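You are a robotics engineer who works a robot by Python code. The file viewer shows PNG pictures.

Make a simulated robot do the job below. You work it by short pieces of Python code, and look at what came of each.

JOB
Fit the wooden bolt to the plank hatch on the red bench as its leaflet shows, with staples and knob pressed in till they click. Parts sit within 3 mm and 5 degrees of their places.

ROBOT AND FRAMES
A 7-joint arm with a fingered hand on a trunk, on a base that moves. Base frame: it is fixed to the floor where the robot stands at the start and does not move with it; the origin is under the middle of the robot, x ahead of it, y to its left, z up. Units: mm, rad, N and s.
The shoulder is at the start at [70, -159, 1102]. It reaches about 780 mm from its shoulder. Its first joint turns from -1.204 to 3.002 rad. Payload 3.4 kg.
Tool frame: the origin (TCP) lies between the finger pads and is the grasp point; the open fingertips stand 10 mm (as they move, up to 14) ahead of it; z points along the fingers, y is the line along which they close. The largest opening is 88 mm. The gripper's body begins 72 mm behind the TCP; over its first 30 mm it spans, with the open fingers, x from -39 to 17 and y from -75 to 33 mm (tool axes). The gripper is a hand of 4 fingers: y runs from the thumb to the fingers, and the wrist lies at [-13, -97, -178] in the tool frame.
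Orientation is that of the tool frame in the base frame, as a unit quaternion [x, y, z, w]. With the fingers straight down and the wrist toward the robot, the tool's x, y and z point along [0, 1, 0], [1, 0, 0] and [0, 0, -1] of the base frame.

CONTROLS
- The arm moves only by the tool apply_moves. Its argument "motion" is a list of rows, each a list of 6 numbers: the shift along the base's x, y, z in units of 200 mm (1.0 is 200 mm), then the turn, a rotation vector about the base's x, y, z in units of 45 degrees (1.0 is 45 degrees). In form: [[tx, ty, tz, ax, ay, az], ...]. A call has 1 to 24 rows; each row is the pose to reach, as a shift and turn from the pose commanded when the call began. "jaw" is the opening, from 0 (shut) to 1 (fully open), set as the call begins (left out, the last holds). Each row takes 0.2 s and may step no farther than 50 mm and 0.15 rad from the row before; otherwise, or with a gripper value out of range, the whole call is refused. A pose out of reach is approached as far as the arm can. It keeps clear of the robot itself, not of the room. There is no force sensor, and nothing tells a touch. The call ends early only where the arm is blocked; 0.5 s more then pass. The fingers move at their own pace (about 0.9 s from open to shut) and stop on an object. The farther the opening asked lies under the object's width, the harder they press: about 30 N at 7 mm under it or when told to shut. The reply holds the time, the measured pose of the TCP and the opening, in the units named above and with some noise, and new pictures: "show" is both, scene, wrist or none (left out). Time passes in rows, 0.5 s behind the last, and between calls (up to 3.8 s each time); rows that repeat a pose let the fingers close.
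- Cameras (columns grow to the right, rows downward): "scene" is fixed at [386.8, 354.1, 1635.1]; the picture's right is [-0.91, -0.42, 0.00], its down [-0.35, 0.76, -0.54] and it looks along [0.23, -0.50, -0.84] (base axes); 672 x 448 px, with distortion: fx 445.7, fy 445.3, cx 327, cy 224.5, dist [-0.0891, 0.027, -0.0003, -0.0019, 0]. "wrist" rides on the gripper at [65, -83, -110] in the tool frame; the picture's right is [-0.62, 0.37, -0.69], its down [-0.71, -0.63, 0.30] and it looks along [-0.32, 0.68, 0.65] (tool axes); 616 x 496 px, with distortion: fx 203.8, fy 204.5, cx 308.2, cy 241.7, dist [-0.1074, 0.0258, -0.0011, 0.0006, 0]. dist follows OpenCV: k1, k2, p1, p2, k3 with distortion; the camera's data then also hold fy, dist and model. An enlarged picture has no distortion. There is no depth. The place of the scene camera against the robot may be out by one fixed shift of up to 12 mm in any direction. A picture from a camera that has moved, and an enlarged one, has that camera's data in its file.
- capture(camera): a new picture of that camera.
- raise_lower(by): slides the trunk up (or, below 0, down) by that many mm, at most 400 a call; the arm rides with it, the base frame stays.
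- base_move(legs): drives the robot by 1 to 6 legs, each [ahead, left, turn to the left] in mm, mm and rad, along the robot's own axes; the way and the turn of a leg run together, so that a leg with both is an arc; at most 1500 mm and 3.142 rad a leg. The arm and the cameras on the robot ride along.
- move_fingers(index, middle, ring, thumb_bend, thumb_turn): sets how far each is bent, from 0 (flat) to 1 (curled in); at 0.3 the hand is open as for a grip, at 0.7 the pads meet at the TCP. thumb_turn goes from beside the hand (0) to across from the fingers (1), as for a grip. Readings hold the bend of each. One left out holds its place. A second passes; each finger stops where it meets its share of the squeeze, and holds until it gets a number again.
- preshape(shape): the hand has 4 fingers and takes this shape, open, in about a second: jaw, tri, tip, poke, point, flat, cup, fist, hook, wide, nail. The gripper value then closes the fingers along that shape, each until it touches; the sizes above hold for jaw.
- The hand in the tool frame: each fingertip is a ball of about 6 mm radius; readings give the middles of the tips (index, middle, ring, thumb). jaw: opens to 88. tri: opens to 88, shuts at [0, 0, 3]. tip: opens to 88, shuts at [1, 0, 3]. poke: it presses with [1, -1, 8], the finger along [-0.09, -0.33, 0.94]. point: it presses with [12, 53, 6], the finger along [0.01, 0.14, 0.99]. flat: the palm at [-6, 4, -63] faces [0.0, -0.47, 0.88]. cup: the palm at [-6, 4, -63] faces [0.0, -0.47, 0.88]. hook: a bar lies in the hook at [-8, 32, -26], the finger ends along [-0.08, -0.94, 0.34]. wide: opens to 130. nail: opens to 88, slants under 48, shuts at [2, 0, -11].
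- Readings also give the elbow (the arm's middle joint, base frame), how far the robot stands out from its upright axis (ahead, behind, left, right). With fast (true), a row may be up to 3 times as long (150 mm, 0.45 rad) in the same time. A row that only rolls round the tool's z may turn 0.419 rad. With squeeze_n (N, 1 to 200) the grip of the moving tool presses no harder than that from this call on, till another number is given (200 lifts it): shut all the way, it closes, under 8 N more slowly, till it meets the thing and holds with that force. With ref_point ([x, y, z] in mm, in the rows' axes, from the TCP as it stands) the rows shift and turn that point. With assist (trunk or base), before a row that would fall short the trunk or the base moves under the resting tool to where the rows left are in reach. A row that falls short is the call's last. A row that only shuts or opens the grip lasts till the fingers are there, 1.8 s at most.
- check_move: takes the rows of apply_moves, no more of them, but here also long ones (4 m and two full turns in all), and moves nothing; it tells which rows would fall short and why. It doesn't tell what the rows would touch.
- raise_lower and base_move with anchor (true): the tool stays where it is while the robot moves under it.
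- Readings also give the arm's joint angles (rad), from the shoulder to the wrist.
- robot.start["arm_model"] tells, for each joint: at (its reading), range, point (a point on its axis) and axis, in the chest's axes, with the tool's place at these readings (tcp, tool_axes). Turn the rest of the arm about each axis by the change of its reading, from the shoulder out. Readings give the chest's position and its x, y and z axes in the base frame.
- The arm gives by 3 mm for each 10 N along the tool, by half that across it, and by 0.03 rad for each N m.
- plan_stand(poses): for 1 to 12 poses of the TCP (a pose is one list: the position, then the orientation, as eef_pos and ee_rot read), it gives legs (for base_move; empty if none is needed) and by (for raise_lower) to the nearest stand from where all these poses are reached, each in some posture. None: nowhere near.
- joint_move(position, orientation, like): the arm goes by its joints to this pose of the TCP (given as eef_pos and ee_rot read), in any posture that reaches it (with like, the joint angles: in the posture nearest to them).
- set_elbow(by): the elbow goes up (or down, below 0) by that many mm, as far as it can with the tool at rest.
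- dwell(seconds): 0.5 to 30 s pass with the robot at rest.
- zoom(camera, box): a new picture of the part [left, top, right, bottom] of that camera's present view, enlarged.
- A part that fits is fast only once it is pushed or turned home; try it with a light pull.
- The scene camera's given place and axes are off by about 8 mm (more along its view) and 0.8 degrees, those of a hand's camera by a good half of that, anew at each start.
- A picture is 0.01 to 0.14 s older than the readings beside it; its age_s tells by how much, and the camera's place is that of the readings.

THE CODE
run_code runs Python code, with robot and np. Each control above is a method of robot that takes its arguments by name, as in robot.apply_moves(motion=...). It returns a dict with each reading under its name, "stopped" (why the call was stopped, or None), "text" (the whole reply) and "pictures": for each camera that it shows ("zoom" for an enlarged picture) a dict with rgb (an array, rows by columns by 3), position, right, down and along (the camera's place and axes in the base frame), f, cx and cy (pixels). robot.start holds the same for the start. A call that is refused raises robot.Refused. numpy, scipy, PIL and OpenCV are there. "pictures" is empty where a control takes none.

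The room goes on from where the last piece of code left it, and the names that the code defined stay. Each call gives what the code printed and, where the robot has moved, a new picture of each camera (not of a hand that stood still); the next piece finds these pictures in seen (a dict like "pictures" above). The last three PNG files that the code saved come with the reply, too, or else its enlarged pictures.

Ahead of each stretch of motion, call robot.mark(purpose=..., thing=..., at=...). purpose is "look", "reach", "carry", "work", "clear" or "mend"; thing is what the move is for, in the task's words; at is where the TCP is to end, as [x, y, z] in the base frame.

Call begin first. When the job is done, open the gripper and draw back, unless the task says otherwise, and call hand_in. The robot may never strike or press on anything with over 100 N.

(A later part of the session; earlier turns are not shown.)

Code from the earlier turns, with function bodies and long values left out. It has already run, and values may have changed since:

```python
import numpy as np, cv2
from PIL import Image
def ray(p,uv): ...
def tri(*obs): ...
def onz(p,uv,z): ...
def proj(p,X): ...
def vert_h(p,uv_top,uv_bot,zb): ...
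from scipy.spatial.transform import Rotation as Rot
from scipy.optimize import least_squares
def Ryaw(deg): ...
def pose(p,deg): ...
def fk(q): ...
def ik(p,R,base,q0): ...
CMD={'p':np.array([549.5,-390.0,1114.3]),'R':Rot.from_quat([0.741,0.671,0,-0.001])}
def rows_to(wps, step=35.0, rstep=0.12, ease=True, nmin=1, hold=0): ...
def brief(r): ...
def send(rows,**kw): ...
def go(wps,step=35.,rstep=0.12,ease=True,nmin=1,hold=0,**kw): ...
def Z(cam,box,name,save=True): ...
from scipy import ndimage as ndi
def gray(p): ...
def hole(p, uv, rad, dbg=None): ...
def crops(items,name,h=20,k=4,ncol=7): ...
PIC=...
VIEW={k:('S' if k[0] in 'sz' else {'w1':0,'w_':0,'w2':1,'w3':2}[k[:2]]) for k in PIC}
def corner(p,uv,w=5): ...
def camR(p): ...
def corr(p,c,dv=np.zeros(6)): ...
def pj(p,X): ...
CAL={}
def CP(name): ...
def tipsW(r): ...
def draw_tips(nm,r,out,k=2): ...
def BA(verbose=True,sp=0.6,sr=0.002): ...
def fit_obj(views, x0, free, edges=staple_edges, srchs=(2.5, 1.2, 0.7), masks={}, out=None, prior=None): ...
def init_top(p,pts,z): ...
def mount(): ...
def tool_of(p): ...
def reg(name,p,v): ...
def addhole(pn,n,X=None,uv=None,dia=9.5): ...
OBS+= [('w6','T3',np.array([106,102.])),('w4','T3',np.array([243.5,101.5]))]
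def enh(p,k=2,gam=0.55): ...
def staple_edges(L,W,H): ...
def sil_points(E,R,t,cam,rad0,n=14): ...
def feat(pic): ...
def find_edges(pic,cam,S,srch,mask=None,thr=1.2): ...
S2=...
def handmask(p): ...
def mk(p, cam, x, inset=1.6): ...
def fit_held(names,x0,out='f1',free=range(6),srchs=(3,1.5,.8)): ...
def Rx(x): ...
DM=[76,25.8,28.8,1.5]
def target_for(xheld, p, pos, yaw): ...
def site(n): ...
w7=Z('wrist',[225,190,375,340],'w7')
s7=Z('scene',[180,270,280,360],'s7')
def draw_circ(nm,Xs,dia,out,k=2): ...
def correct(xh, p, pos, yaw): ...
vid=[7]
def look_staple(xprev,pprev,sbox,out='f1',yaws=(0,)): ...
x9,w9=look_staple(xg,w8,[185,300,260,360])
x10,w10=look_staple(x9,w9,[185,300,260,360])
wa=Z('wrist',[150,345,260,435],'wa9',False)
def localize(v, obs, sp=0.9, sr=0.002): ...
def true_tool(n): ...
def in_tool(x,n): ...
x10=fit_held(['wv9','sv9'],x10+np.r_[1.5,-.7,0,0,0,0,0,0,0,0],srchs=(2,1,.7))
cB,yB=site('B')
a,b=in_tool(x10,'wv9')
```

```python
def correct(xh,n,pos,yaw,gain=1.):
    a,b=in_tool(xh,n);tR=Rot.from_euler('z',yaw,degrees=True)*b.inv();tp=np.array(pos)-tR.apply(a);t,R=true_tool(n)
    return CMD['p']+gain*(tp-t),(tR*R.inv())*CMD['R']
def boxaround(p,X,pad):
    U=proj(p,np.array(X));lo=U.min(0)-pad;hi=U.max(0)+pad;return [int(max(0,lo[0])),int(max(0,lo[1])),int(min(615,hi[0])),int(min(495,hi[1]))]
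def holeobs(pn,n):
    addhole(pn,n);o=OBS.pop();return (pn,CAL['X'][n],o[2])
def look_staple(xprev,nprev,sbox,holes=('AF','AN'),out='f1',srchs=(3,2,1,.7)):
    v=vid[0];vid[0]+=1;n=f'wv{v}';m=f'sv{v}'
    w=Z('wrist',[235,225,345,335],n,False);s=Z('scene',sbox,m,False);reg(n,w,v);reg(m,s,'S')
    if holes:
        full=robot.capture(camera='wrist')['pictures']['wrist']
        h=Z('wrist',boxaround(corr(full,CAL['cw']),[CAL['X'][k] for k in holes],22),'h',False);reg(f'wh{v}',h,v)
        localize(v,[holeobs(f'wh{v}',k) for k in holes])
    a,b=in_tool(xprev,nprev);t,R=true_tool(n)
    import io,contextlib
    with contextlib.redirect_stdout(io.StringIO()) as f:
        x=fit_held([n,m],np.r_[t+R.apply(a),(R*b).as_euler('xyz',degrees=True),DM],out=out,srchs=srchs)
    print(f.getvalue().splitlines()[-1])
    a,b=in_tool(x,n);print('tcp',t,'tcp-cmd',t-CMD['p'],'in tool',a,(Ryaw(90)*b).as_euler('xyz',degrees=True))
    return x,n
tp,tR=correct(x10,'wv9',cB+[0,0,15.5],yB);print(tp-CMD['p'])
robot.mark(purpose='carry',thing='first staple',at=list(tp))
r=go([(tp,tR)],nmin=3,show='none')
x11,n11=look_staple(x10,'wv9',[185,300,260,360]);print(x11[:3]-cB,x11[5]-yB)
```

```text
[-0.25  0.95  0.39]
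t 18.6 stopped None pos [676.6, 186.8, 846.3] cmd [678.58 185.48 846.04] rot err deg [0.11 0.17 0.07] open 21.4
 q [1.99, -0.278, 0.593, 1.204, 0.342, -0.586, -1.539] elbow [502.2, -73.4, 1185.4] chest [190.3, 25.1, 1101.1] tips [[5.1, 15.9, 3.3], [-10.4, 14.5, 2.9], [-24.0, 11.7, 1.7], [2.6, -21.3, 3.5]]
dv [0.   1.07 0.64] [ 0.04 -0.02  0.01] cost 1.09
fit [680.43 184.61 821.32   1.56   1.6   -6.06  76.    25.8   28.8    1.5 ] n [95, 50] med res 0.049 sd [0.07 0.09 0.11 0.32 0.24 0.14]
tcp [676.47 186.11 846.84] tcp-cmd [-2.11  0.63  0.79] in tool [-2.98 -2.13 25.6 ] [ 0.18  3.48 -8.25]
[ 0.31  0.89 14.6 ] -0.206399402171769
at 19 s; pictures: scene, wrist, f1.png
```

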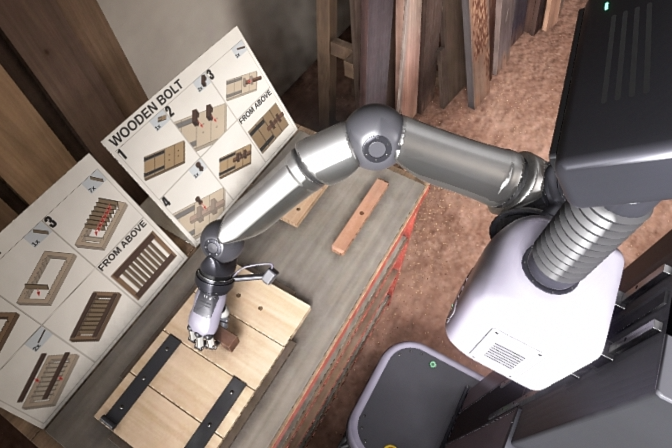

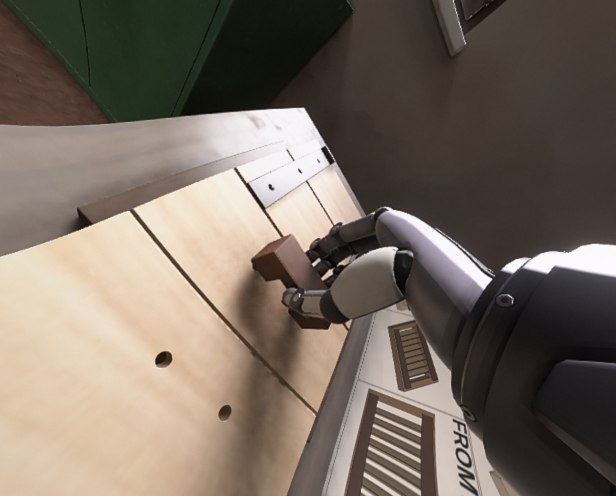

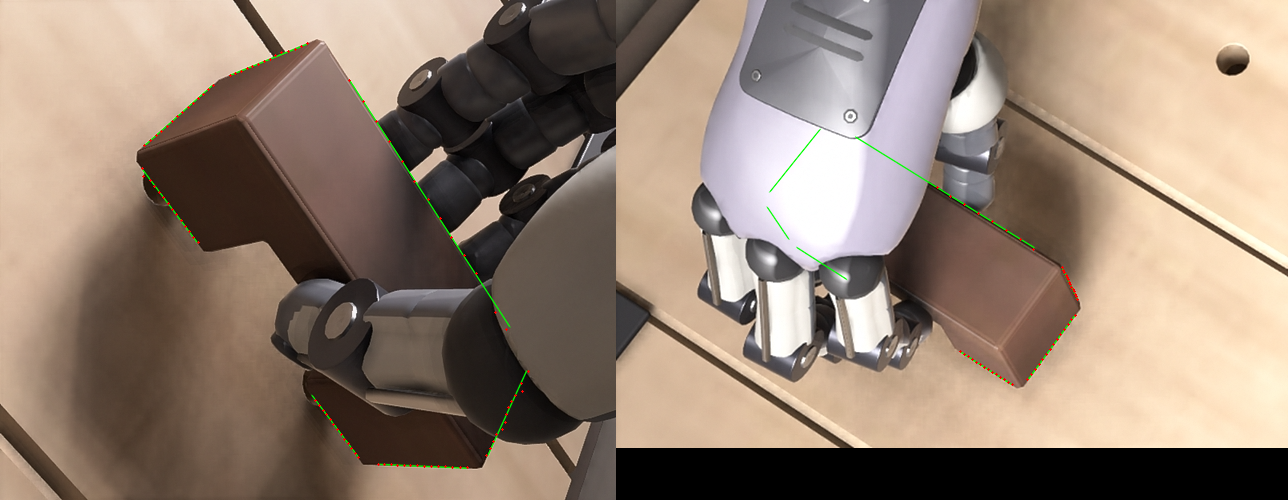

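```python
tp,tR=correct(x11,n11,cB+[0,0,14.3],yB);print(tp-CMD['p'])
def rel(p,R): return [float(v) for v in np.r_[(np.array(p)-CMD['p'])/200,(R*CMD['R'].inv()).as_rotvec()/(np.pi/4)]]
robot.mark(purpose='carry',thing='first staple',at=list(tp-[0,0,7]))
r=send([rel(tp-[0,0,z],tR) for z in (0,1,3,5,7)],show='none')
x12,n12=look_staple(x11,n11,[185,300,260,360]);print(x12[:3]-cB,x12[5]-yB)
```

```text
[-0.95 -0.15 -0.46]
t 20.2 stopped None pos [674.7, 186.7, 838.7] cmd [677.63 185.33 838.58] rot err deg [ 0.13  0.3  -0.09] open 19.6
 q [1.995, -0.298, 0.579, 1.215, 0.332, -0.557, -1.532] elbow [500.8, -67.1, 1188.3] chest [190.3, 25.2, 1101.0] tips [[5.3, 15.5, 4.0], [-8.6, 13.7, 4.3], [-24.0, 11.7, 1.7], [1.7, -19.6, 3.8]]
dv [ 0.15 -0.41  0.46] [-0.02 -0.02  0.03] cost 0.35
fit [680.04 183.41 815.31   0.18  -2.74  -5.89  76.    25.8   28.8    1.5 ] n [89, 50] med res 0.037 sd [0.06 0.09 0.13 0.32 0.28 0.15]
tcp [675.02 185.55 839.38] tcp-cmd [-2.62  0.22  0.8 ] in tool [-3.6  -2.06 24.33] [ 0.36  0.46 -8.08]
[-0.08 -0.31  8.59] -0.033683664938006785
at 20 s; pictures: scene, wrist, f1.png
```

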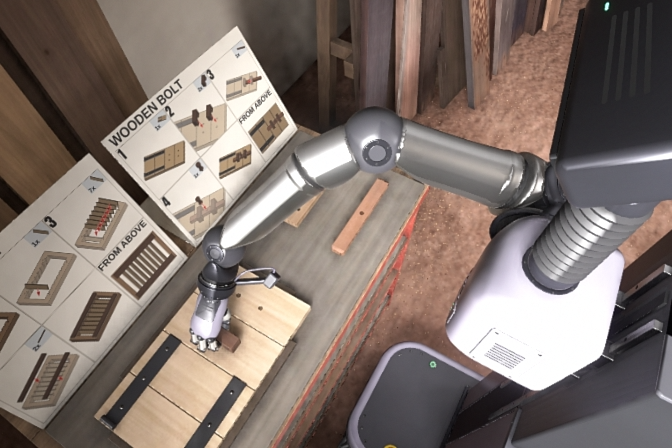

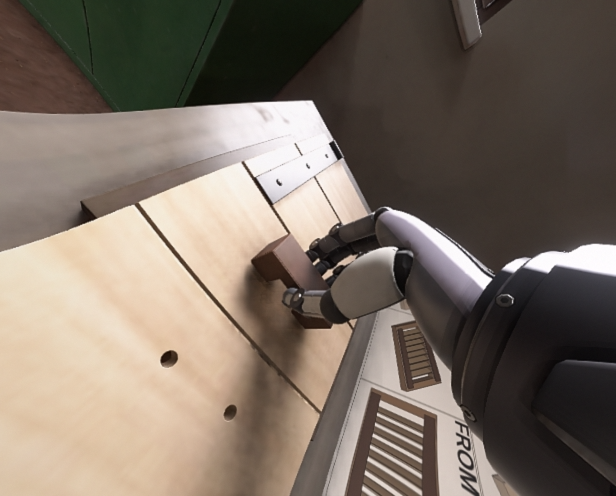

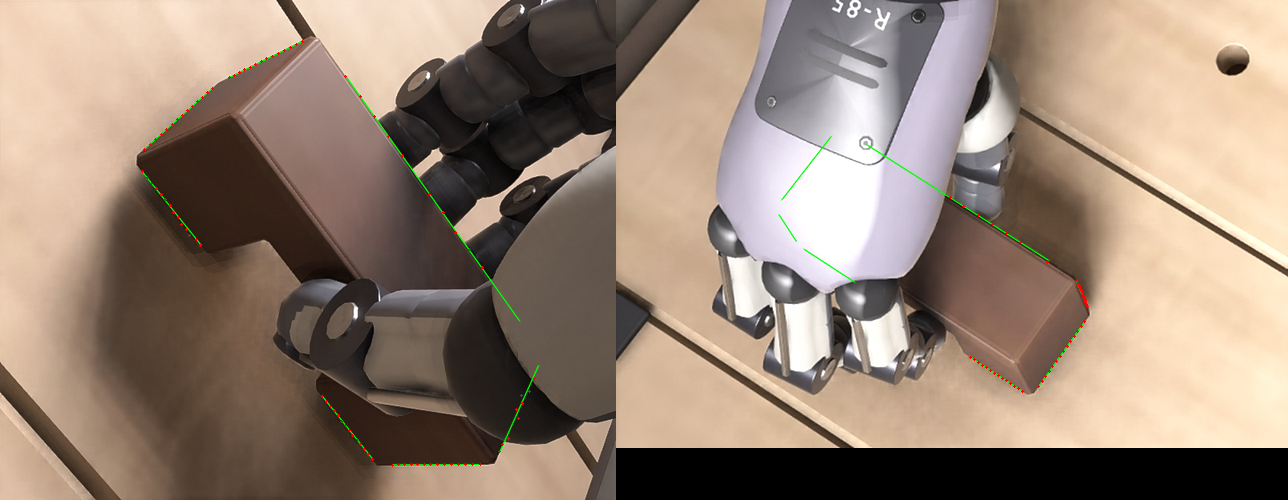

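```python
tp,tR=correct(x12,n12,cB+[0,0,8.6],yB);print(tp-CMD['p'])
p0=CMD['p'].copy();R0=CMD['R'];dv=(tR*R0.inv()).as_rotvec()*0.7;tp=p0+(tp-p0)*0.7
robot.mark(purpose='work',thing='first staple',at=list(tp-[0,0,10]))
r=send([rel(p0+(tp-p0)*f-[0,0,z],Rot.from_rotvec(dv*f)*R0) for f,z in ((.5,1.5),(1,3.5),(1,6),(1,8),(1,10))],show='none')
xg=x12.copy()
x13,n13=look_staple(xg,n12,[185,300,260,360]);print(x13[:3]-cB,x13[5]-yB)
```

```text
[1.24 0.26 0.23]
t 21.9 stopped None pos [678.3, 185.7, 830.5] cmd [678.5  185.51 828.74] rot err deg [-0.09 -0.13 -0.01] open 19.5
 q [1.953, -0.309, 0.564, 1.159, 0.328, -0.595, -1.522] elbow [503.2, -67.0, 1175.8] chest [189.3, 24.7, 1101.4] tips [[5.3, 15.5, 4.0], [-8.7, 14.1, 3.7], [-22.8, 12.1, 0.3], [2.3, -18.8, 3.0]]
dv [ 0.17 -0.18  0.26] [-0.01 -0.01  0.  ] cost 0.09
fit [680.65 183.64 809.14   0.17  -0.02  -6.49  76.    25.8   28.8    1.5 ] n [91, 50] med res 0.049 sd [0.07 0.09 0.12 0.31 0.27 0.15]
tcp [677.31 185.09 831.6 ] tcp-cmd [-1.19 -0.41  2.86] in tool [-2.62 -1.38 22.55] [ 0.41  1.72 -8.66]
[ 0.53 -0.07  2.42] -0.641963308629129
at 22 s; pictures: scene, wrist, f1.png
```

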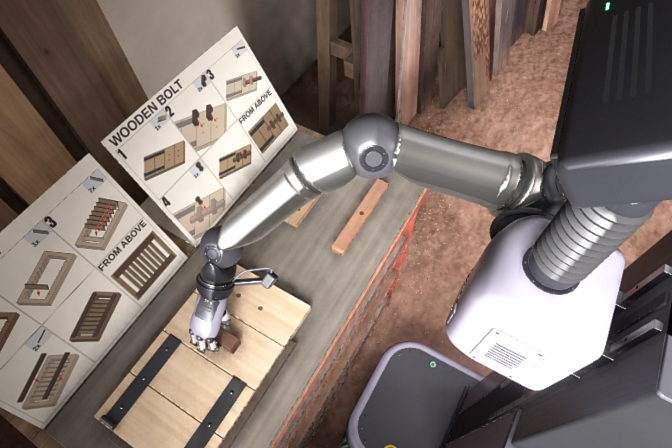

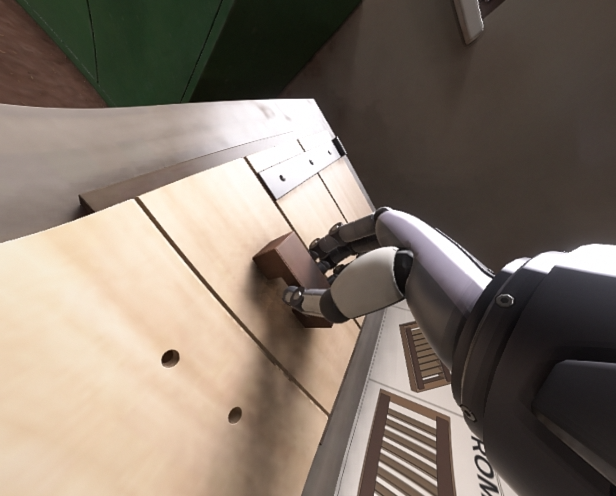

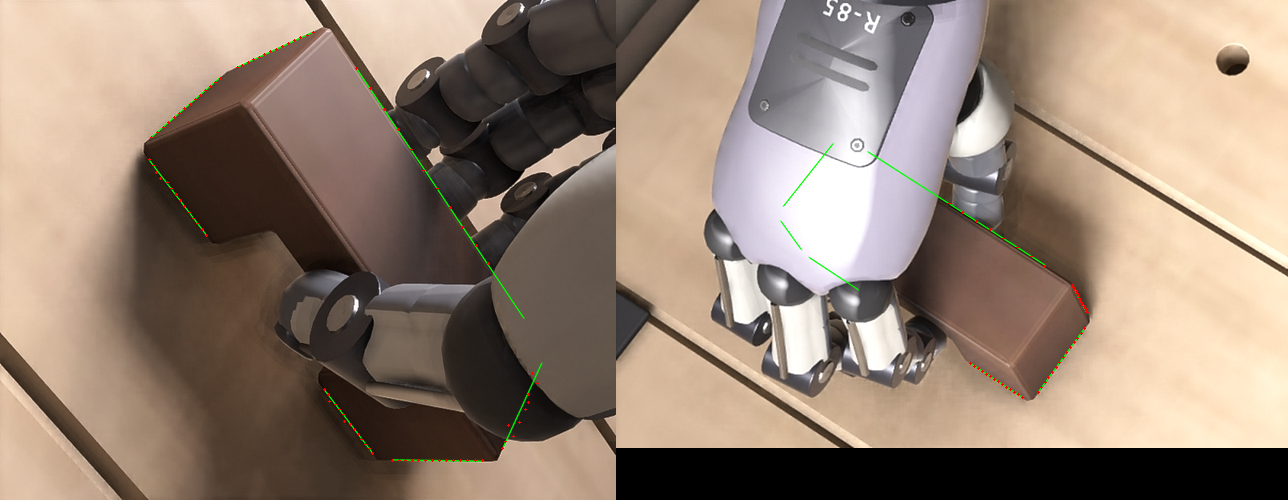

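```python
robot.mark(purpose='work',thing='first staple',at=list(CMD['p']-[0,0,8]))
r=send([[0,0,-z/200,0,0,0] for z in (0,0,2,4,6,8)],jaw=0.0,show='none')
x14,n14=look_staple(x13,n13,[185,300,260,360]);print(x14[:3]-cB,x14[5]-yB)
```

```text
t 23.7 stopped None pos [679.2, 185.3, 829.6] cmd [678.5  185.51 820.74] rot err deg [ 0.26 -0.36 -0.23] open 15.5
 q [1.929, -0.293, 0.588, 1.147, 0.269, -0.586, -1.492] elbow [506.0, -67.6, 1174.7] chest [188.9, 23.9, 1102.1] tips [[7.3, 14.4, 4.7], [-9.4, 13.6, 2.7], [-23.5, 10.5, 0.7], [2.4, -18.3, 2.4]]
dv [ 0.01 -0.5   1.16] [-0.02 -0.04  0.03] cost 1.21
fit [680.32 183.71 807.97  -0.1    0.15  -6.54  76.    25.8   28.8    1.5 ] n [91, 50] med res 0.041 sd [0.06 0.09 0.12 0.37 0.26 0.15]
tcp [678.17 184.87 829.54] tcp-cmd [-0.34 -0.64  8.8 ] in tool [-1.38 -1.09 21.63] [-0.01  2.1  -8.58]
[ 0.19 -0.    1.25] -0.6879156924047045
at 24 s; pictures: scene, wrist, f1.png
```

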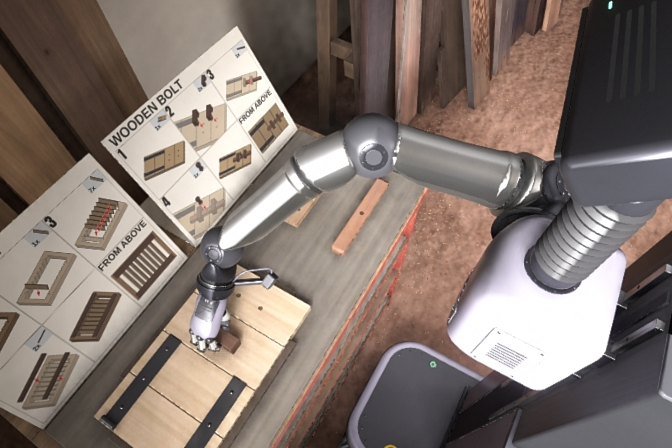

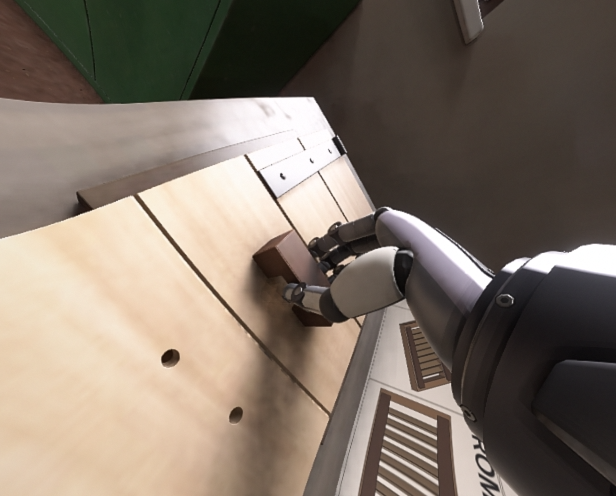

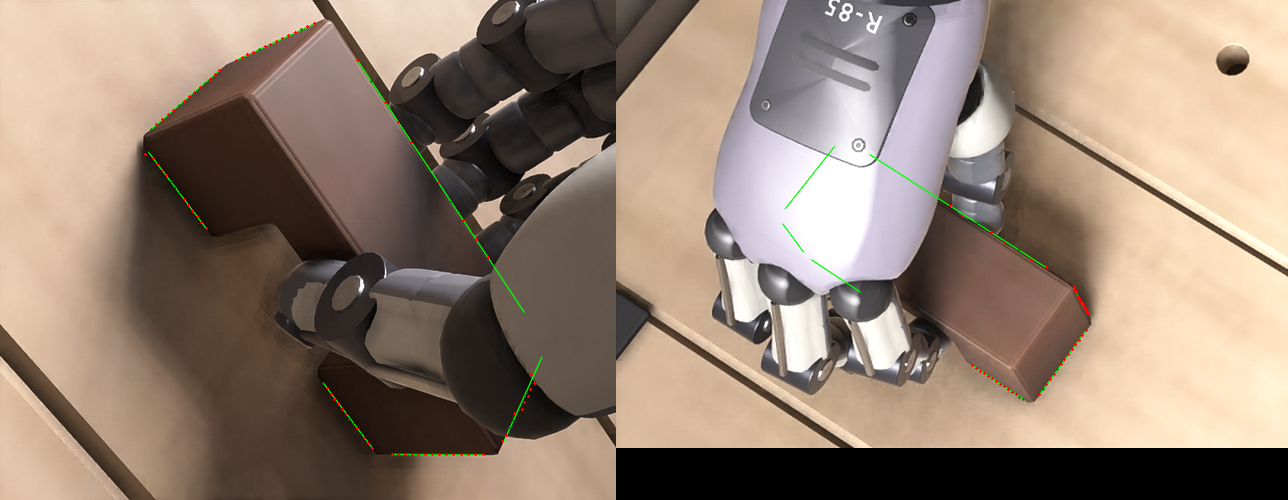

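```python
robot.mark(purpose='work',thing='first staple',at=list(CMD['p']+[0,0,13]))
r=send([[0,0,z/200,0,0,0] for z in (5,9,11.5,13)],show='none')
xg=x14.copy()
x15,n15=look_staple(x14,n14,[185,300,260,360]);print(x15[:3]-cB,x15[5]-yB)
```

```text
t 24.8 stopped None pos [677.7, 185.7, 831.9] cmd [678.5  185.51 833.74] rot err deg [-0.21  0.21 -0.13] open 14.0
 q [1.944, -0.291, 0.592, 1.162, 0.267, -0.592, -1.485] elbow [506.1, -72.0, 1175.2] chest [191.1, 24.7, 1101.6] tips [[7.3, 14.4, 4.7], [-9.4, 13.6, 2.7], [-23.5, 10.5, 0.7], [3.3, -17.8, 2.1]]
dv [ 1.24 -0.6  -0.34] [-0.02 -0.03  0.01] cost 1.34
fit [680.26 183.71 808.14  -0.16   0.1   -6.64  76.    25.8   28.8    1.5 ] n [90, 50] med res 0.065 sd [0.08 0.1  0.13 0.42 0.28 0.16]
tcp [678.17 184.98 831.44] tcp-cmd [-0.34 -0.53 -2.3 ] in tool [-1.48 -1.06 23.36] [ 0.32  1.57 -8.91]
[0.14 0.   1.42] -0.784650678237143
at 25 s; pictures: scene, wrist, f1.png
```

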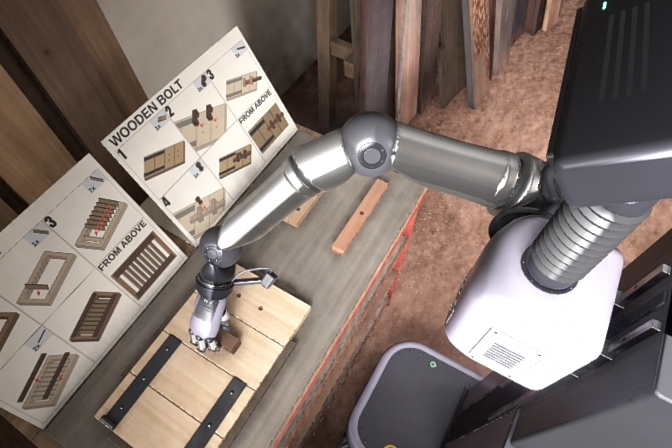

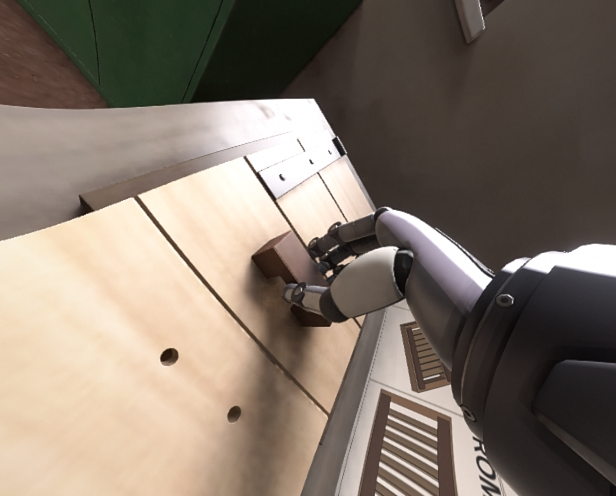

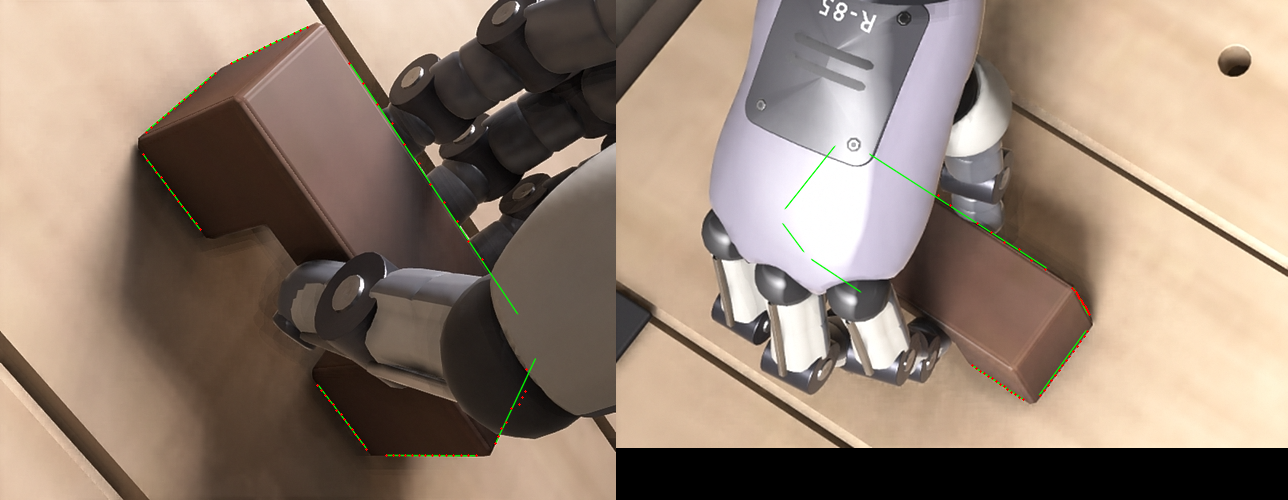

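```python
S2=fit_obj([CP('s_a'),CP('w3b'),CP('w4b')],np.r_[S2[:6],DM],[0,1,2,5],srchs=(1.5,1,.7))
p=CMD['p'].copy();R0=CMD['R']
robot.mark(purpose='clear',thing='first staple',at=list(p+[0,0,36]))
r=send([[0,0,z/200,0,0,0] for z in (-2.5,-2.5,6,20,36)],jaw=0.58,show='none')
Rg=Ryaw(84.3);g=S2[:3]+Rg.apply([3.3,0,0])+[1.5,0.5,25.5];print(g)
robot.mark(purpose='reach',thing='second staple',at=list(g))
wps=[(np.r_[p[:2]+(g-p)[:2]*0.12,884],Rot.from_rotvec(0.15*(Rg*R0.inv()).as_rotvec())*R0),(g+[-1,22,52],Rg),(g+[0,0,32],Rg)]
rows=rows_to(wps,step=40)
rows+=[rel(g+[0,0,z],Rg) for z in (18,7,0)]
print(len(rows));r=send(rows,squeeze_n=12,show='both')
w=Z('wrist',[215,190,375,350],'w16');reg('w16',w,30);s=Z('scene',[265,135,345,205],'s16');reg('s16',s,'S')
```

```text
fit [ 703.59 -231.57  805.83    0.      0.     -5.85   76.     25.8    28.8     1.5 ] n [98, 98, 84] med res 0.087 sd [0.05 0.04 0.09 0.08]
t 26.2 stopped None pos [677.6, 186.6, 871.8] cmd [678.5  185.51 869.74] rot err deg [ 0.02 -0.02 -0.12] open 53.2
 q [2.044, -0.276, 0.618, 1.204, 0.271, -0.63, -1.443] elbow [497.3, -74.3, 1202.5] chest [190.5, 23.9, 1101.5] tips [[4.5, 31.6, 3.3], [-9.2, 31.4, 2.8], [-23.0, 31.4, -0.3], [-0.1, -31.9, 3.2]]
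[ 701.8  -230.74  831.33]
15
t 30.3 stopped None pos [701.3, -231.6, 833.4] cmd [ 701.8  -230.74  831.33] rot err deg [ 0.1  -0.23 -0.03] open 53.4
 q [1.974, 0.586, 0.368, 1.196, 0.054, -1.009, -1.941] elbow [459.3, -306.4, 1172.1] chest [189.5, 24.1, 1103.2] tips [[4.5, 31.6, 3.3], [-9.2, 31.4, 2.8], [-23.2, 31.1, -0.1], [-0.1, -31.9, 3.2]]
at 30 s; pictures: scene, wrist, w16.png, s16.png
```

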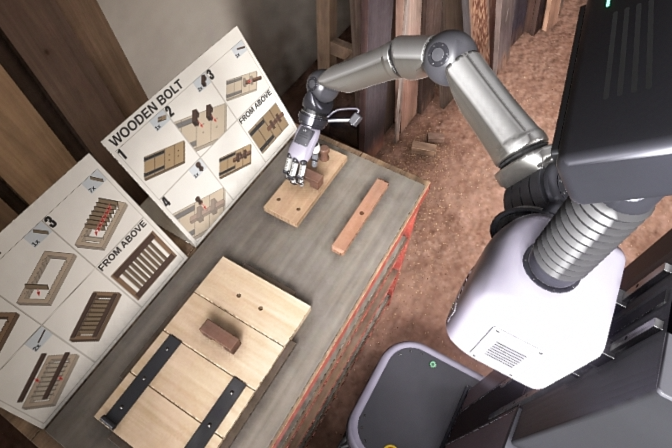

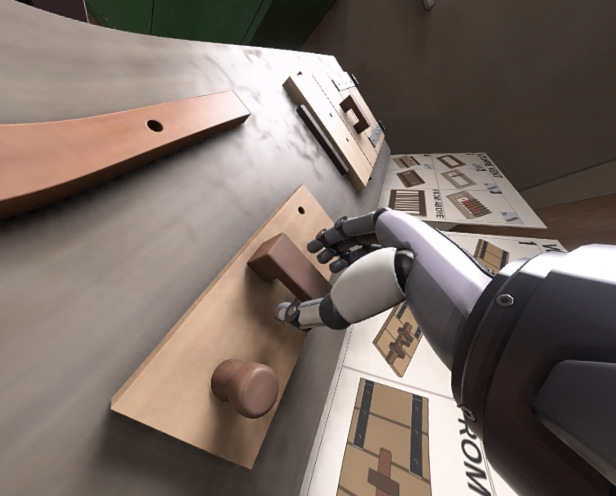

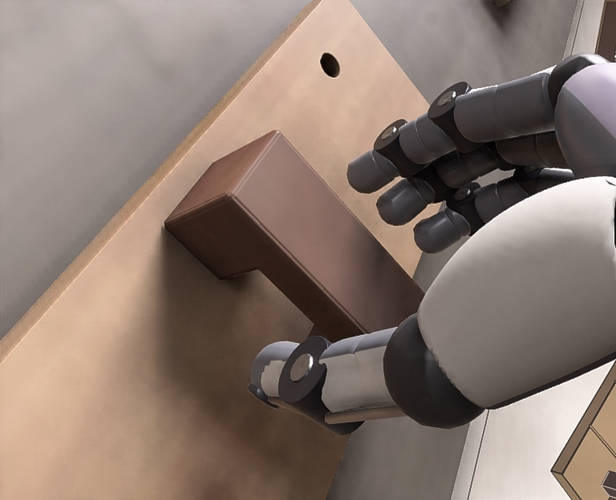

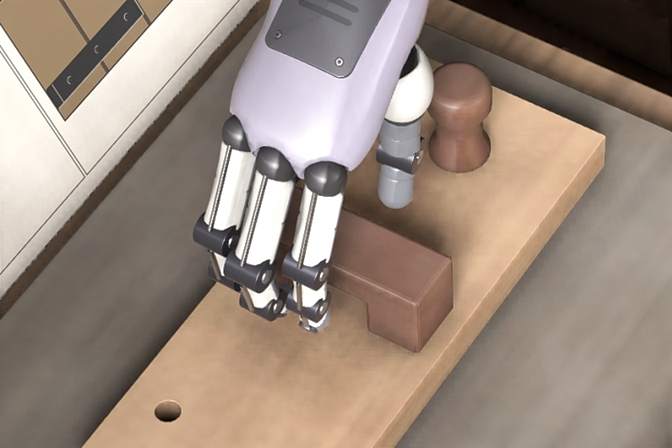

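```python
x16=fit_held(['w16'],S2,free=[0,1,2],out=None);a,b=in_tool(x16,'w16');print('in tool',a,(Ryaw(90)*b).as_euler('xyz',degrees=True))
wk=Z('wrist',[195,340,300,435],'wk');reg('wk',wk,30)
wb=Z('wrist',[120,70,270,170],'wb');reg('wb',wb,30)
wh=Z('wrist',[280,60,400,190],'wh',False);reg('wh',wh,30)
wt=Z('wrist',[90,360,290,490],'wt',False);reg('wt',wt,30)
sB=Z('scene',[185,280,285,365],'sB',False);reg('sB',sB,'S')
print(addhole('sB','AF'),addhole('sB','AN'),CAL['X']['AF'],CAL['X']['AN']);OBS.pop();OBS.pop()
xB=fit_obj([CP('sB')],x15,[0,1,5],srchs=(2,1,.7),out='f1')
```

```text
fit [ 702.15 -230.51  805.12    0.      0.     -5.85   76.     25.8    28.8     1.5 ] n [63] med res 0.017 sd [0.14 0.29 0.42]
fit [ 702.09 -230.63  805.29    0.      0.     -5.85   76.     25.8    28.8     1.5 ] n [65] med res 0.031 sd [0.14 0.29 0.43]
fit [ 702.15 -230.5   805.1     0.      0.     -5.85   76.     25.8    28.8     1.5 ] n [64] med res 0.018 sd [0.11 0.18 0.28]
in tool [-1.68  0.96 27.38] [-0.1   0.12 -0.19]
(array([697.3,  91.5]), array([8.8, 8.9])) (array([643.57,  97.07]), array([8.8, 8.9])) [697.92  91.39 806.74] [644.19  96.91 806.71]
fit [679.77 183.67 808.14  -0.16   0.1   -6.76  76.    25.8   28.8    1.5 ] n [98] med res 0.079 sd [0.08 0.05 0.1 ]
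at 30 s; pictures: wk.png, wb.png, f1.png
```

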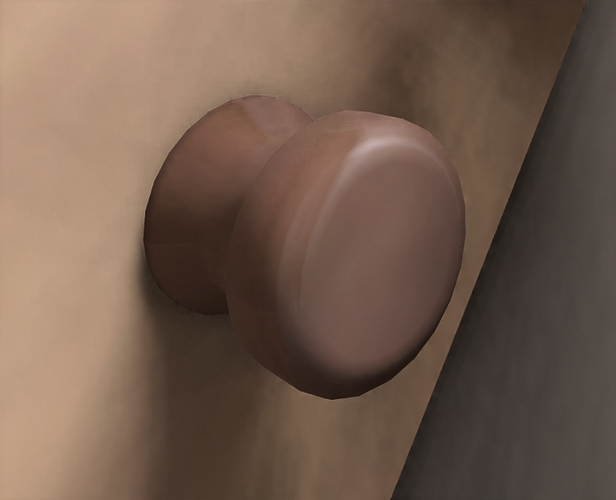

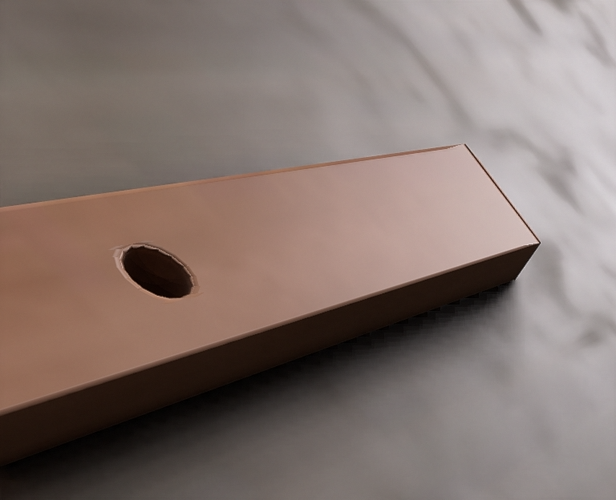

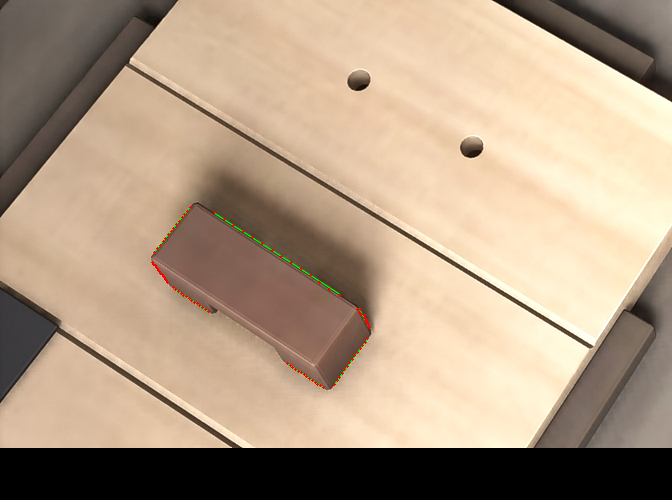

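```python
for k in ['AF','AN','BF','BN','HN','HF']: CAL['X'][k]=CAL['X'][k]+[-0.62,0.13,0]
robot.mark(purpose='reach',thing='second staple',at=list(CMD['p']+[-0.5,0.8,-2.3]))
r=send([rel(CMD['p']+[-0.5,0.8,-2.3],CMD['R'])],jaw=0.38,show='none')
r=robot.move_fingers(index=0.66,middle=0.645,ring=0.63,thumb_bend=0.64,thumb_turn=1.0);brief(r);print(r['bend'])
w=Z('wrist',[235,225,345,335],'w17');reg('w17',w,31);s=Z('scene',[275,145,345,200],'s17');reg('s17',s,'S')
x17=fit_held(['w17'],S2,out=None);a,b=in_tool(x17,'w17');print('in tool',a,(Ryaw(90)*b).as_euler('xyz',degrees=True))
```

```text
t 31.0 stopped None pos [702.0, -229.5, 831.1] cmd [ 701.3  -229.94  829.03] rot err deg [ 0.11 -0.12 -0.03] open 36.4
 q [1.967, 0.585, 0.37, 1.199, 0.054, -1.002, -1.943] elbow [462.3, -309.3, 1169.2] chest [189.5, 24.0, 1103.2] tips [[5.0, 20.6, 2.6], [-9.3, 25.2, 2.6], [-23.5, 24.2, -0.6], [1.5, -23.6, 1.6]]
t 32.1 stopped None pos [699.5, -229.7, 830.9] cmd [ 701.3  -229.94  829.03] rot err deg [ 0.11 -0.12  0.08] open 20.3
 q [1.969, 0.583, 0.368, 1.199, 0.054, -1.004, -1.943] elbow [457.6, -307.2, 1174.7] chest [189.2, 23.8, 1103.2] tips [[5.2, 18.3, 4.8], [-9.5, 17.0, 3.9], [-24.3, 16.6, 0.9], [0.6, -16.8, 3.6]]
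[0.59, 0.59, 0.6, 0.65, 1.0]
fit [ 704.04 -230.    806.1    -1.9     0.04   -5.99   76.     25.8    28.8     1.5 ] n [85] med res 0.016 sd [0.17 0.2  0.29 0.58 0.44 0.27]
fit [ 704.02 -230.    806.07   -2.04    0.08   -5.94   76.     25.8    28.8     1.5 ] n [84] med res 0.017 sd [0.17 0.21 0.3  0.61 0.42 0.26]
fit [ 704.01 -230.03  806.11   -2.09    0.09   -5.93   76.     25.8    28.8     1.5 ] n [83] med res 0.017 sd [0.17 0.21 0.3  0.61 0.42 0.26]
in tool [-2.49  0.45 24.78] [-2.21  0.27 -0.23]
at 32 s; pictures: scene, wrist, w17.png, s17.png
```

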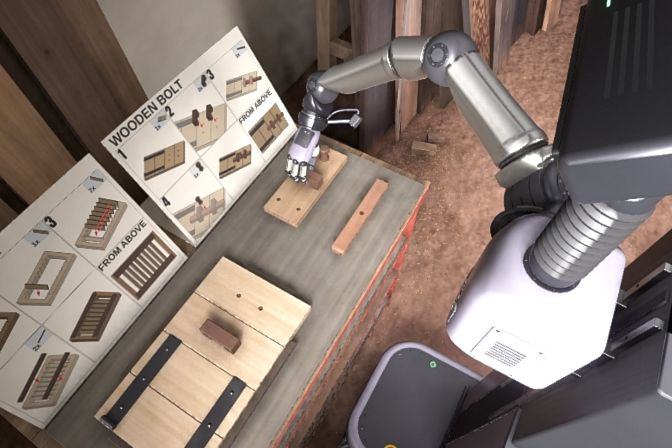

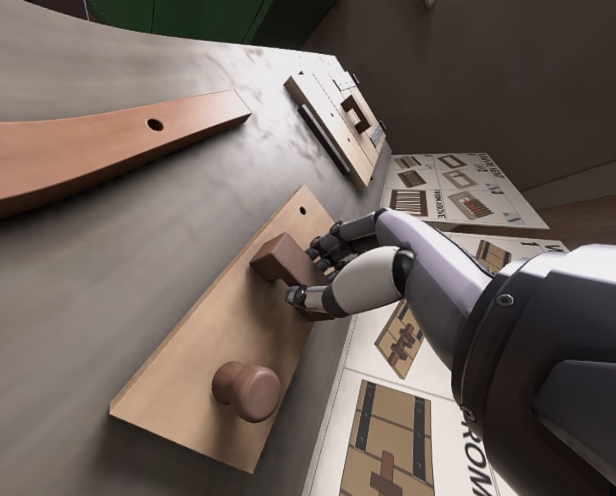

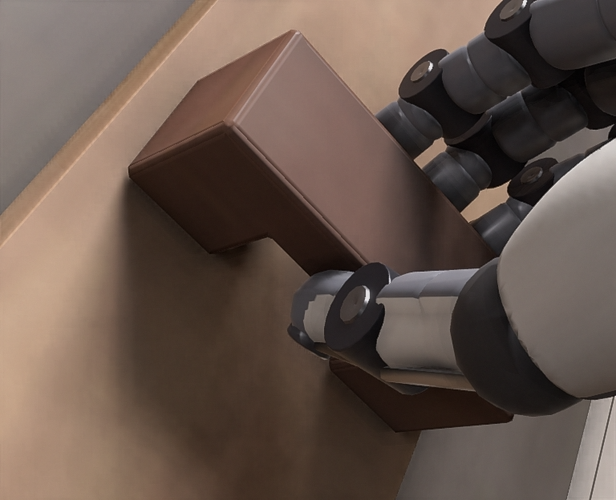

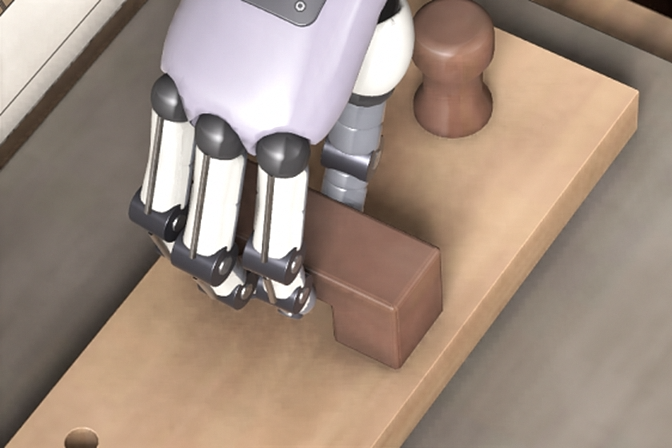

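```python
p=CMD['p'].copy()
robot.mark(purpose='carry',thing='second staple',at=list(p+[0,0,40]))
r=send([[0,0,z/200,0,0,0] for z in (5,12,24,40)],show='none')
x18,n18=look_staple(x17,'w17',[270,135,340,195],holes=None,out='f2')
a,b=in_tool(x18,n18);cA,yA=site('A')
if abs(a[2]-24.8)<3 and abs(a[0]+2.5)<3:
    tR=Rot.from_euler('z',yA,degrees=True)*b.inv();tp=cA+[0,0,17]-tR.apply(a)+[2,0,-1.5]
    mid=CMD['p']+(tp-CMD['p'])*0.85;mid[2]=868
    robot.mark(purpose='carry',thing='second staple',at=list(tp))
    r=go([(mid,tR),(tp,tR)],show='both')
    w=Z('wrist',[215,180,375,350],'w19')
```

```text
t 33.4 stopped None pos [702.4, -228.7, 869.9] cmd [ 701.3  -229.94  869.03] rot err deg [ 0.21 -0.35 -0.03] open 20.3
 q [2.075, 0.59, 0.349, 1.241, 0.038, -1.042, -1.888] elbow [445.9, -311.5, 1194.0] chest [189.4, 24.1, 1103.2] tips [[5.8, 19.7, 5.0], [-9.5, 17.0, 3.9], [-24.1, 14.5, 0.8], [0.8, -15.6, 3.9]]
fit [ 704.06 -227.33  845.36   -1.44   -2.38  -11.17   76.     25.8    28.8     1.5 ] n [87, 51] med res 0.094 sd [0.09 0.16 0.14 0.78 0.3  0.19]
tcp [ 700.9  -227.9   870.43] tcp-cmd [-0.41  2.04  1.4 ] in tool [-3.02  0.8  25.08] [-1.62 -2.23 -5.59]
t 36.2 stopped None pos [669.3, 95.2, 849.5] cmd [670.31  92.68 847.36] rot err deg [ 0.11 -0.22  0.02] open 20.4
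 q [2.021, 0.005, 0.606, 1.422, 0.236, -0.597, -1.583] elbow [506.2, -151.7, 1205.5] chest [190.3, 23.7, 1102.9] tips [[5.8, 19.7, 5.0], [-9.5, 17.0, 3.9], [-23.5, 15.3, 0.2], [0.8, -15.6, 3.9]]
at 36 s; pictures: scene, wrist, f2.png, w19.png
```

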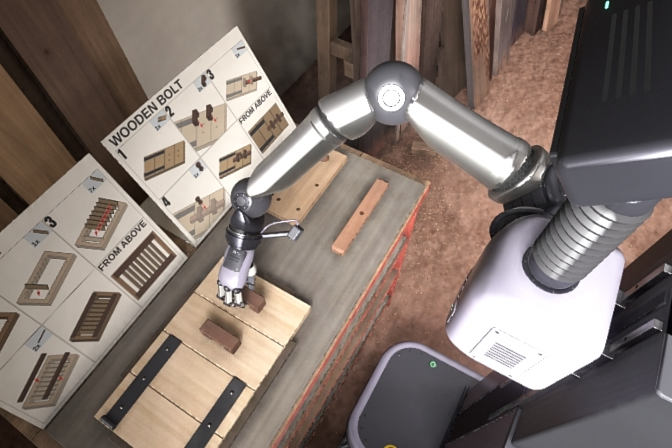

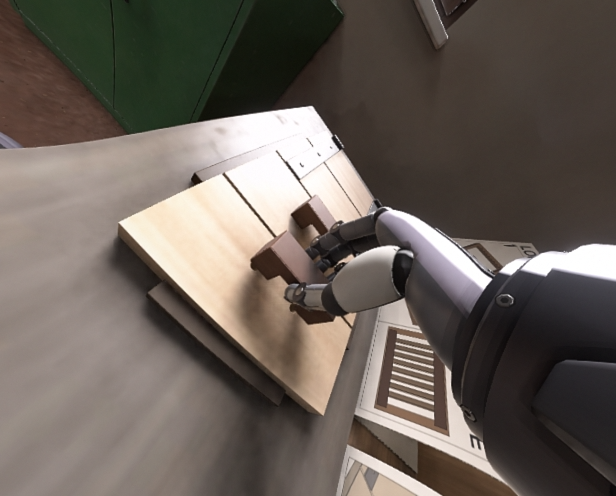

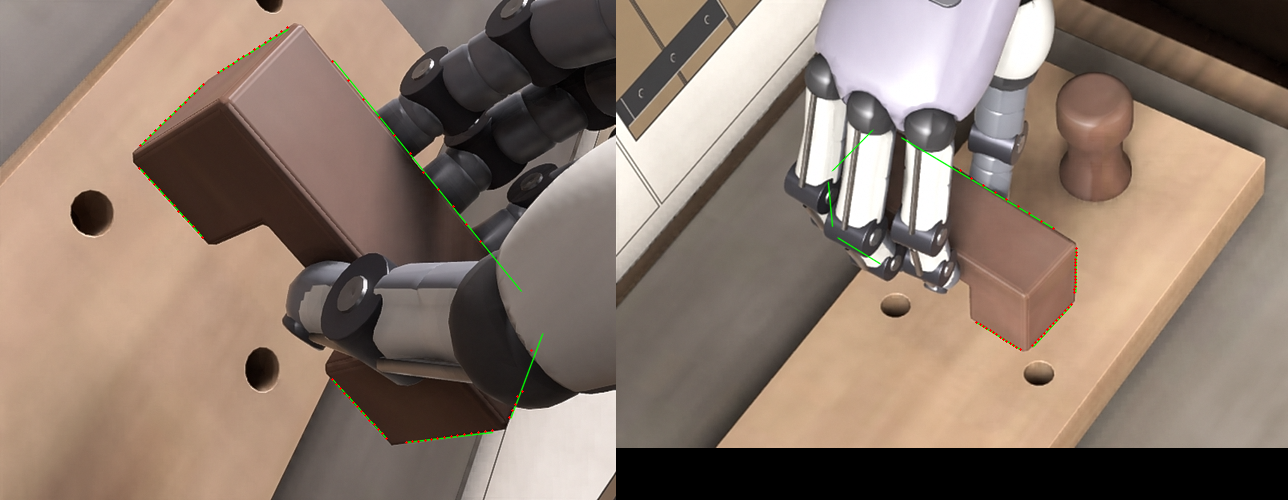

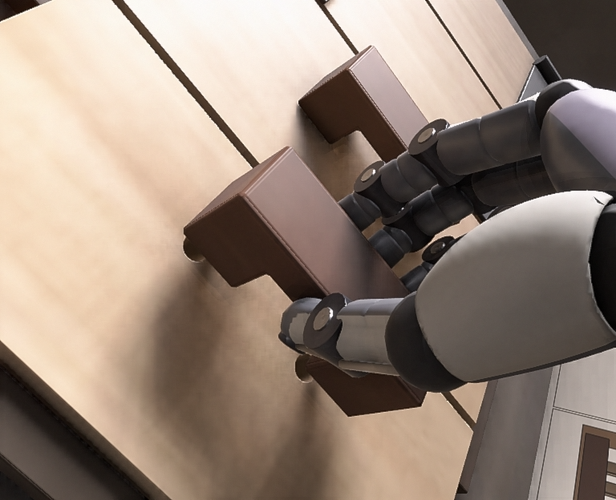

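```python
def line_corner(pn,X,d1,d2,l=(2,16),sr=2.5):
    # meet two straight edges that leave the corner X along d1 and d2
    c=CP(pn);g=ndi.gaussian_filter(gray(PIC[pn]),1.0);L=[]
    for d in (d1,d2):
        U=pj(c,[X+np.array(d)*t for t in np.linspace(*l,20)]);tg=U[-1]-U[0];tg/=np.linalg.norm(tg);nn=np.array([-tg[1],tg[0]])
        s_=c['f']/np.linalg.norm(X-c['position']);ts=np.arange(-sr*s_*1.3,sr*s_*1.3,0.2);P=[]
        for u in U:
            if not(3<u[0]<g.shape[1]-3 and 3<u[1]<g.shape[0]-3): continue
            q=u+ts[:,None]*nn;v=np.abs(np.gradient(ndi.map_coordinates(g,[q[:,1],q[:,0]],order=3,mode='nearest')));P.append(q[np.argmax(v)])
        vx,vy,x0,y0=cv2.fitLine(np.float32(P),cv2.DIST_HUBER,0,.01,.01).ravel();L.append(np.cross([x0,y0,1],[x0+vx,y0+vy,1]))
    m=np.cross(*L);return m[:2]/m[2]
def hatch_axes():
    X=CAL['X'];ev=X['AF']-X['AN']+X['BF']-X['BN'];ev[2]=0;ev/=np.linalg.norm(ev);return ev,np.array([-ev[1],ev[0],0])
def corner_obs(v,show=True):
    full=corr(robot.capture(camera='wrist')['pictures']['wrist'],CAL['cw']);ev,eu=hatch_axes();obs=[]
    for k,s in (('HN',1),('HF',-1)):
        n=f'wc{k}{v}';reg(n,Z('wrist',boxaround(full,[CAL['X'][k]],40),n,False),v)
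        obs.append((n,CAL['X'][k],line_corner(n,CAL['X'][k],s*ev,eu)))
    if show: crops([(o[0],PIC[o[0]],o[2]) for o in obs],'cr',h=30,k=3,ncol=2)
    return obs
def look_staple2(xprev,nprev,sbox,out='f1',srchs=(3,2,1,.7),holes=('AF','AN')):
    v=vid[0]+100;vid[0]+=1;n=f'wv{v}';m=f'sv{v}'
    w=Z('wrist',[235,225,345,335],n,False);s=Z('scene',sbox,m,False);reg(n,w,v);reg(m,s,'S')
    localize(v,corner_obs(v))
    a,b=in_tool(xprev,nprev);t,R=true_tool(n)
    import io,contextlib
    with contextlib.redirect_stdout(io.StringIO()) as f:
        x=fit_held([n,m],np.r_[t+R.apply(a),(R*b).as_euler('xyz',degrees=True),DM],out=out,srchs=srchs)
    print(f.getvalue().splitlines()[-1])
    a,b=in_tool(x,n);print('tcp',t,'tcp-cmd',t-CMD['p'],'in tool',a,(Ryaw(90)*b).as_euler('xyz',degrees=True))
    return x,n
x19,n19=look_staple2(x18,n18,[212,268,287,328]);print(x19[:3]-cA,x19[5]-yA)
draw_circ(n19,[CAL['X']['AF'],CAL['X']['AN']],9.1,'t1')
```

```text
dv [0.29 0.14 0.87] [ 0.01 -0.06  0.06] cost 0.84
fit [672.68  96.34 822.76   0.13  -1.33  -6.85  76.    25.8   28.8    1.5 ] n [85, 57] med res 0.041 sd [0.06 0.1  0.11 0.36 0.25 0.16]
tcp [670.12  94.43 848.3 ] tcp-cmd [-0.19  1.75  0.94] in tool [-3.37  1.09 25.49] [-1.51 -3.37 -6.63]
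[ 2.24  2.06 16.04] -0.9735184990271071
at 36 s; pictures: cr.png, f1.png, t1.png
```

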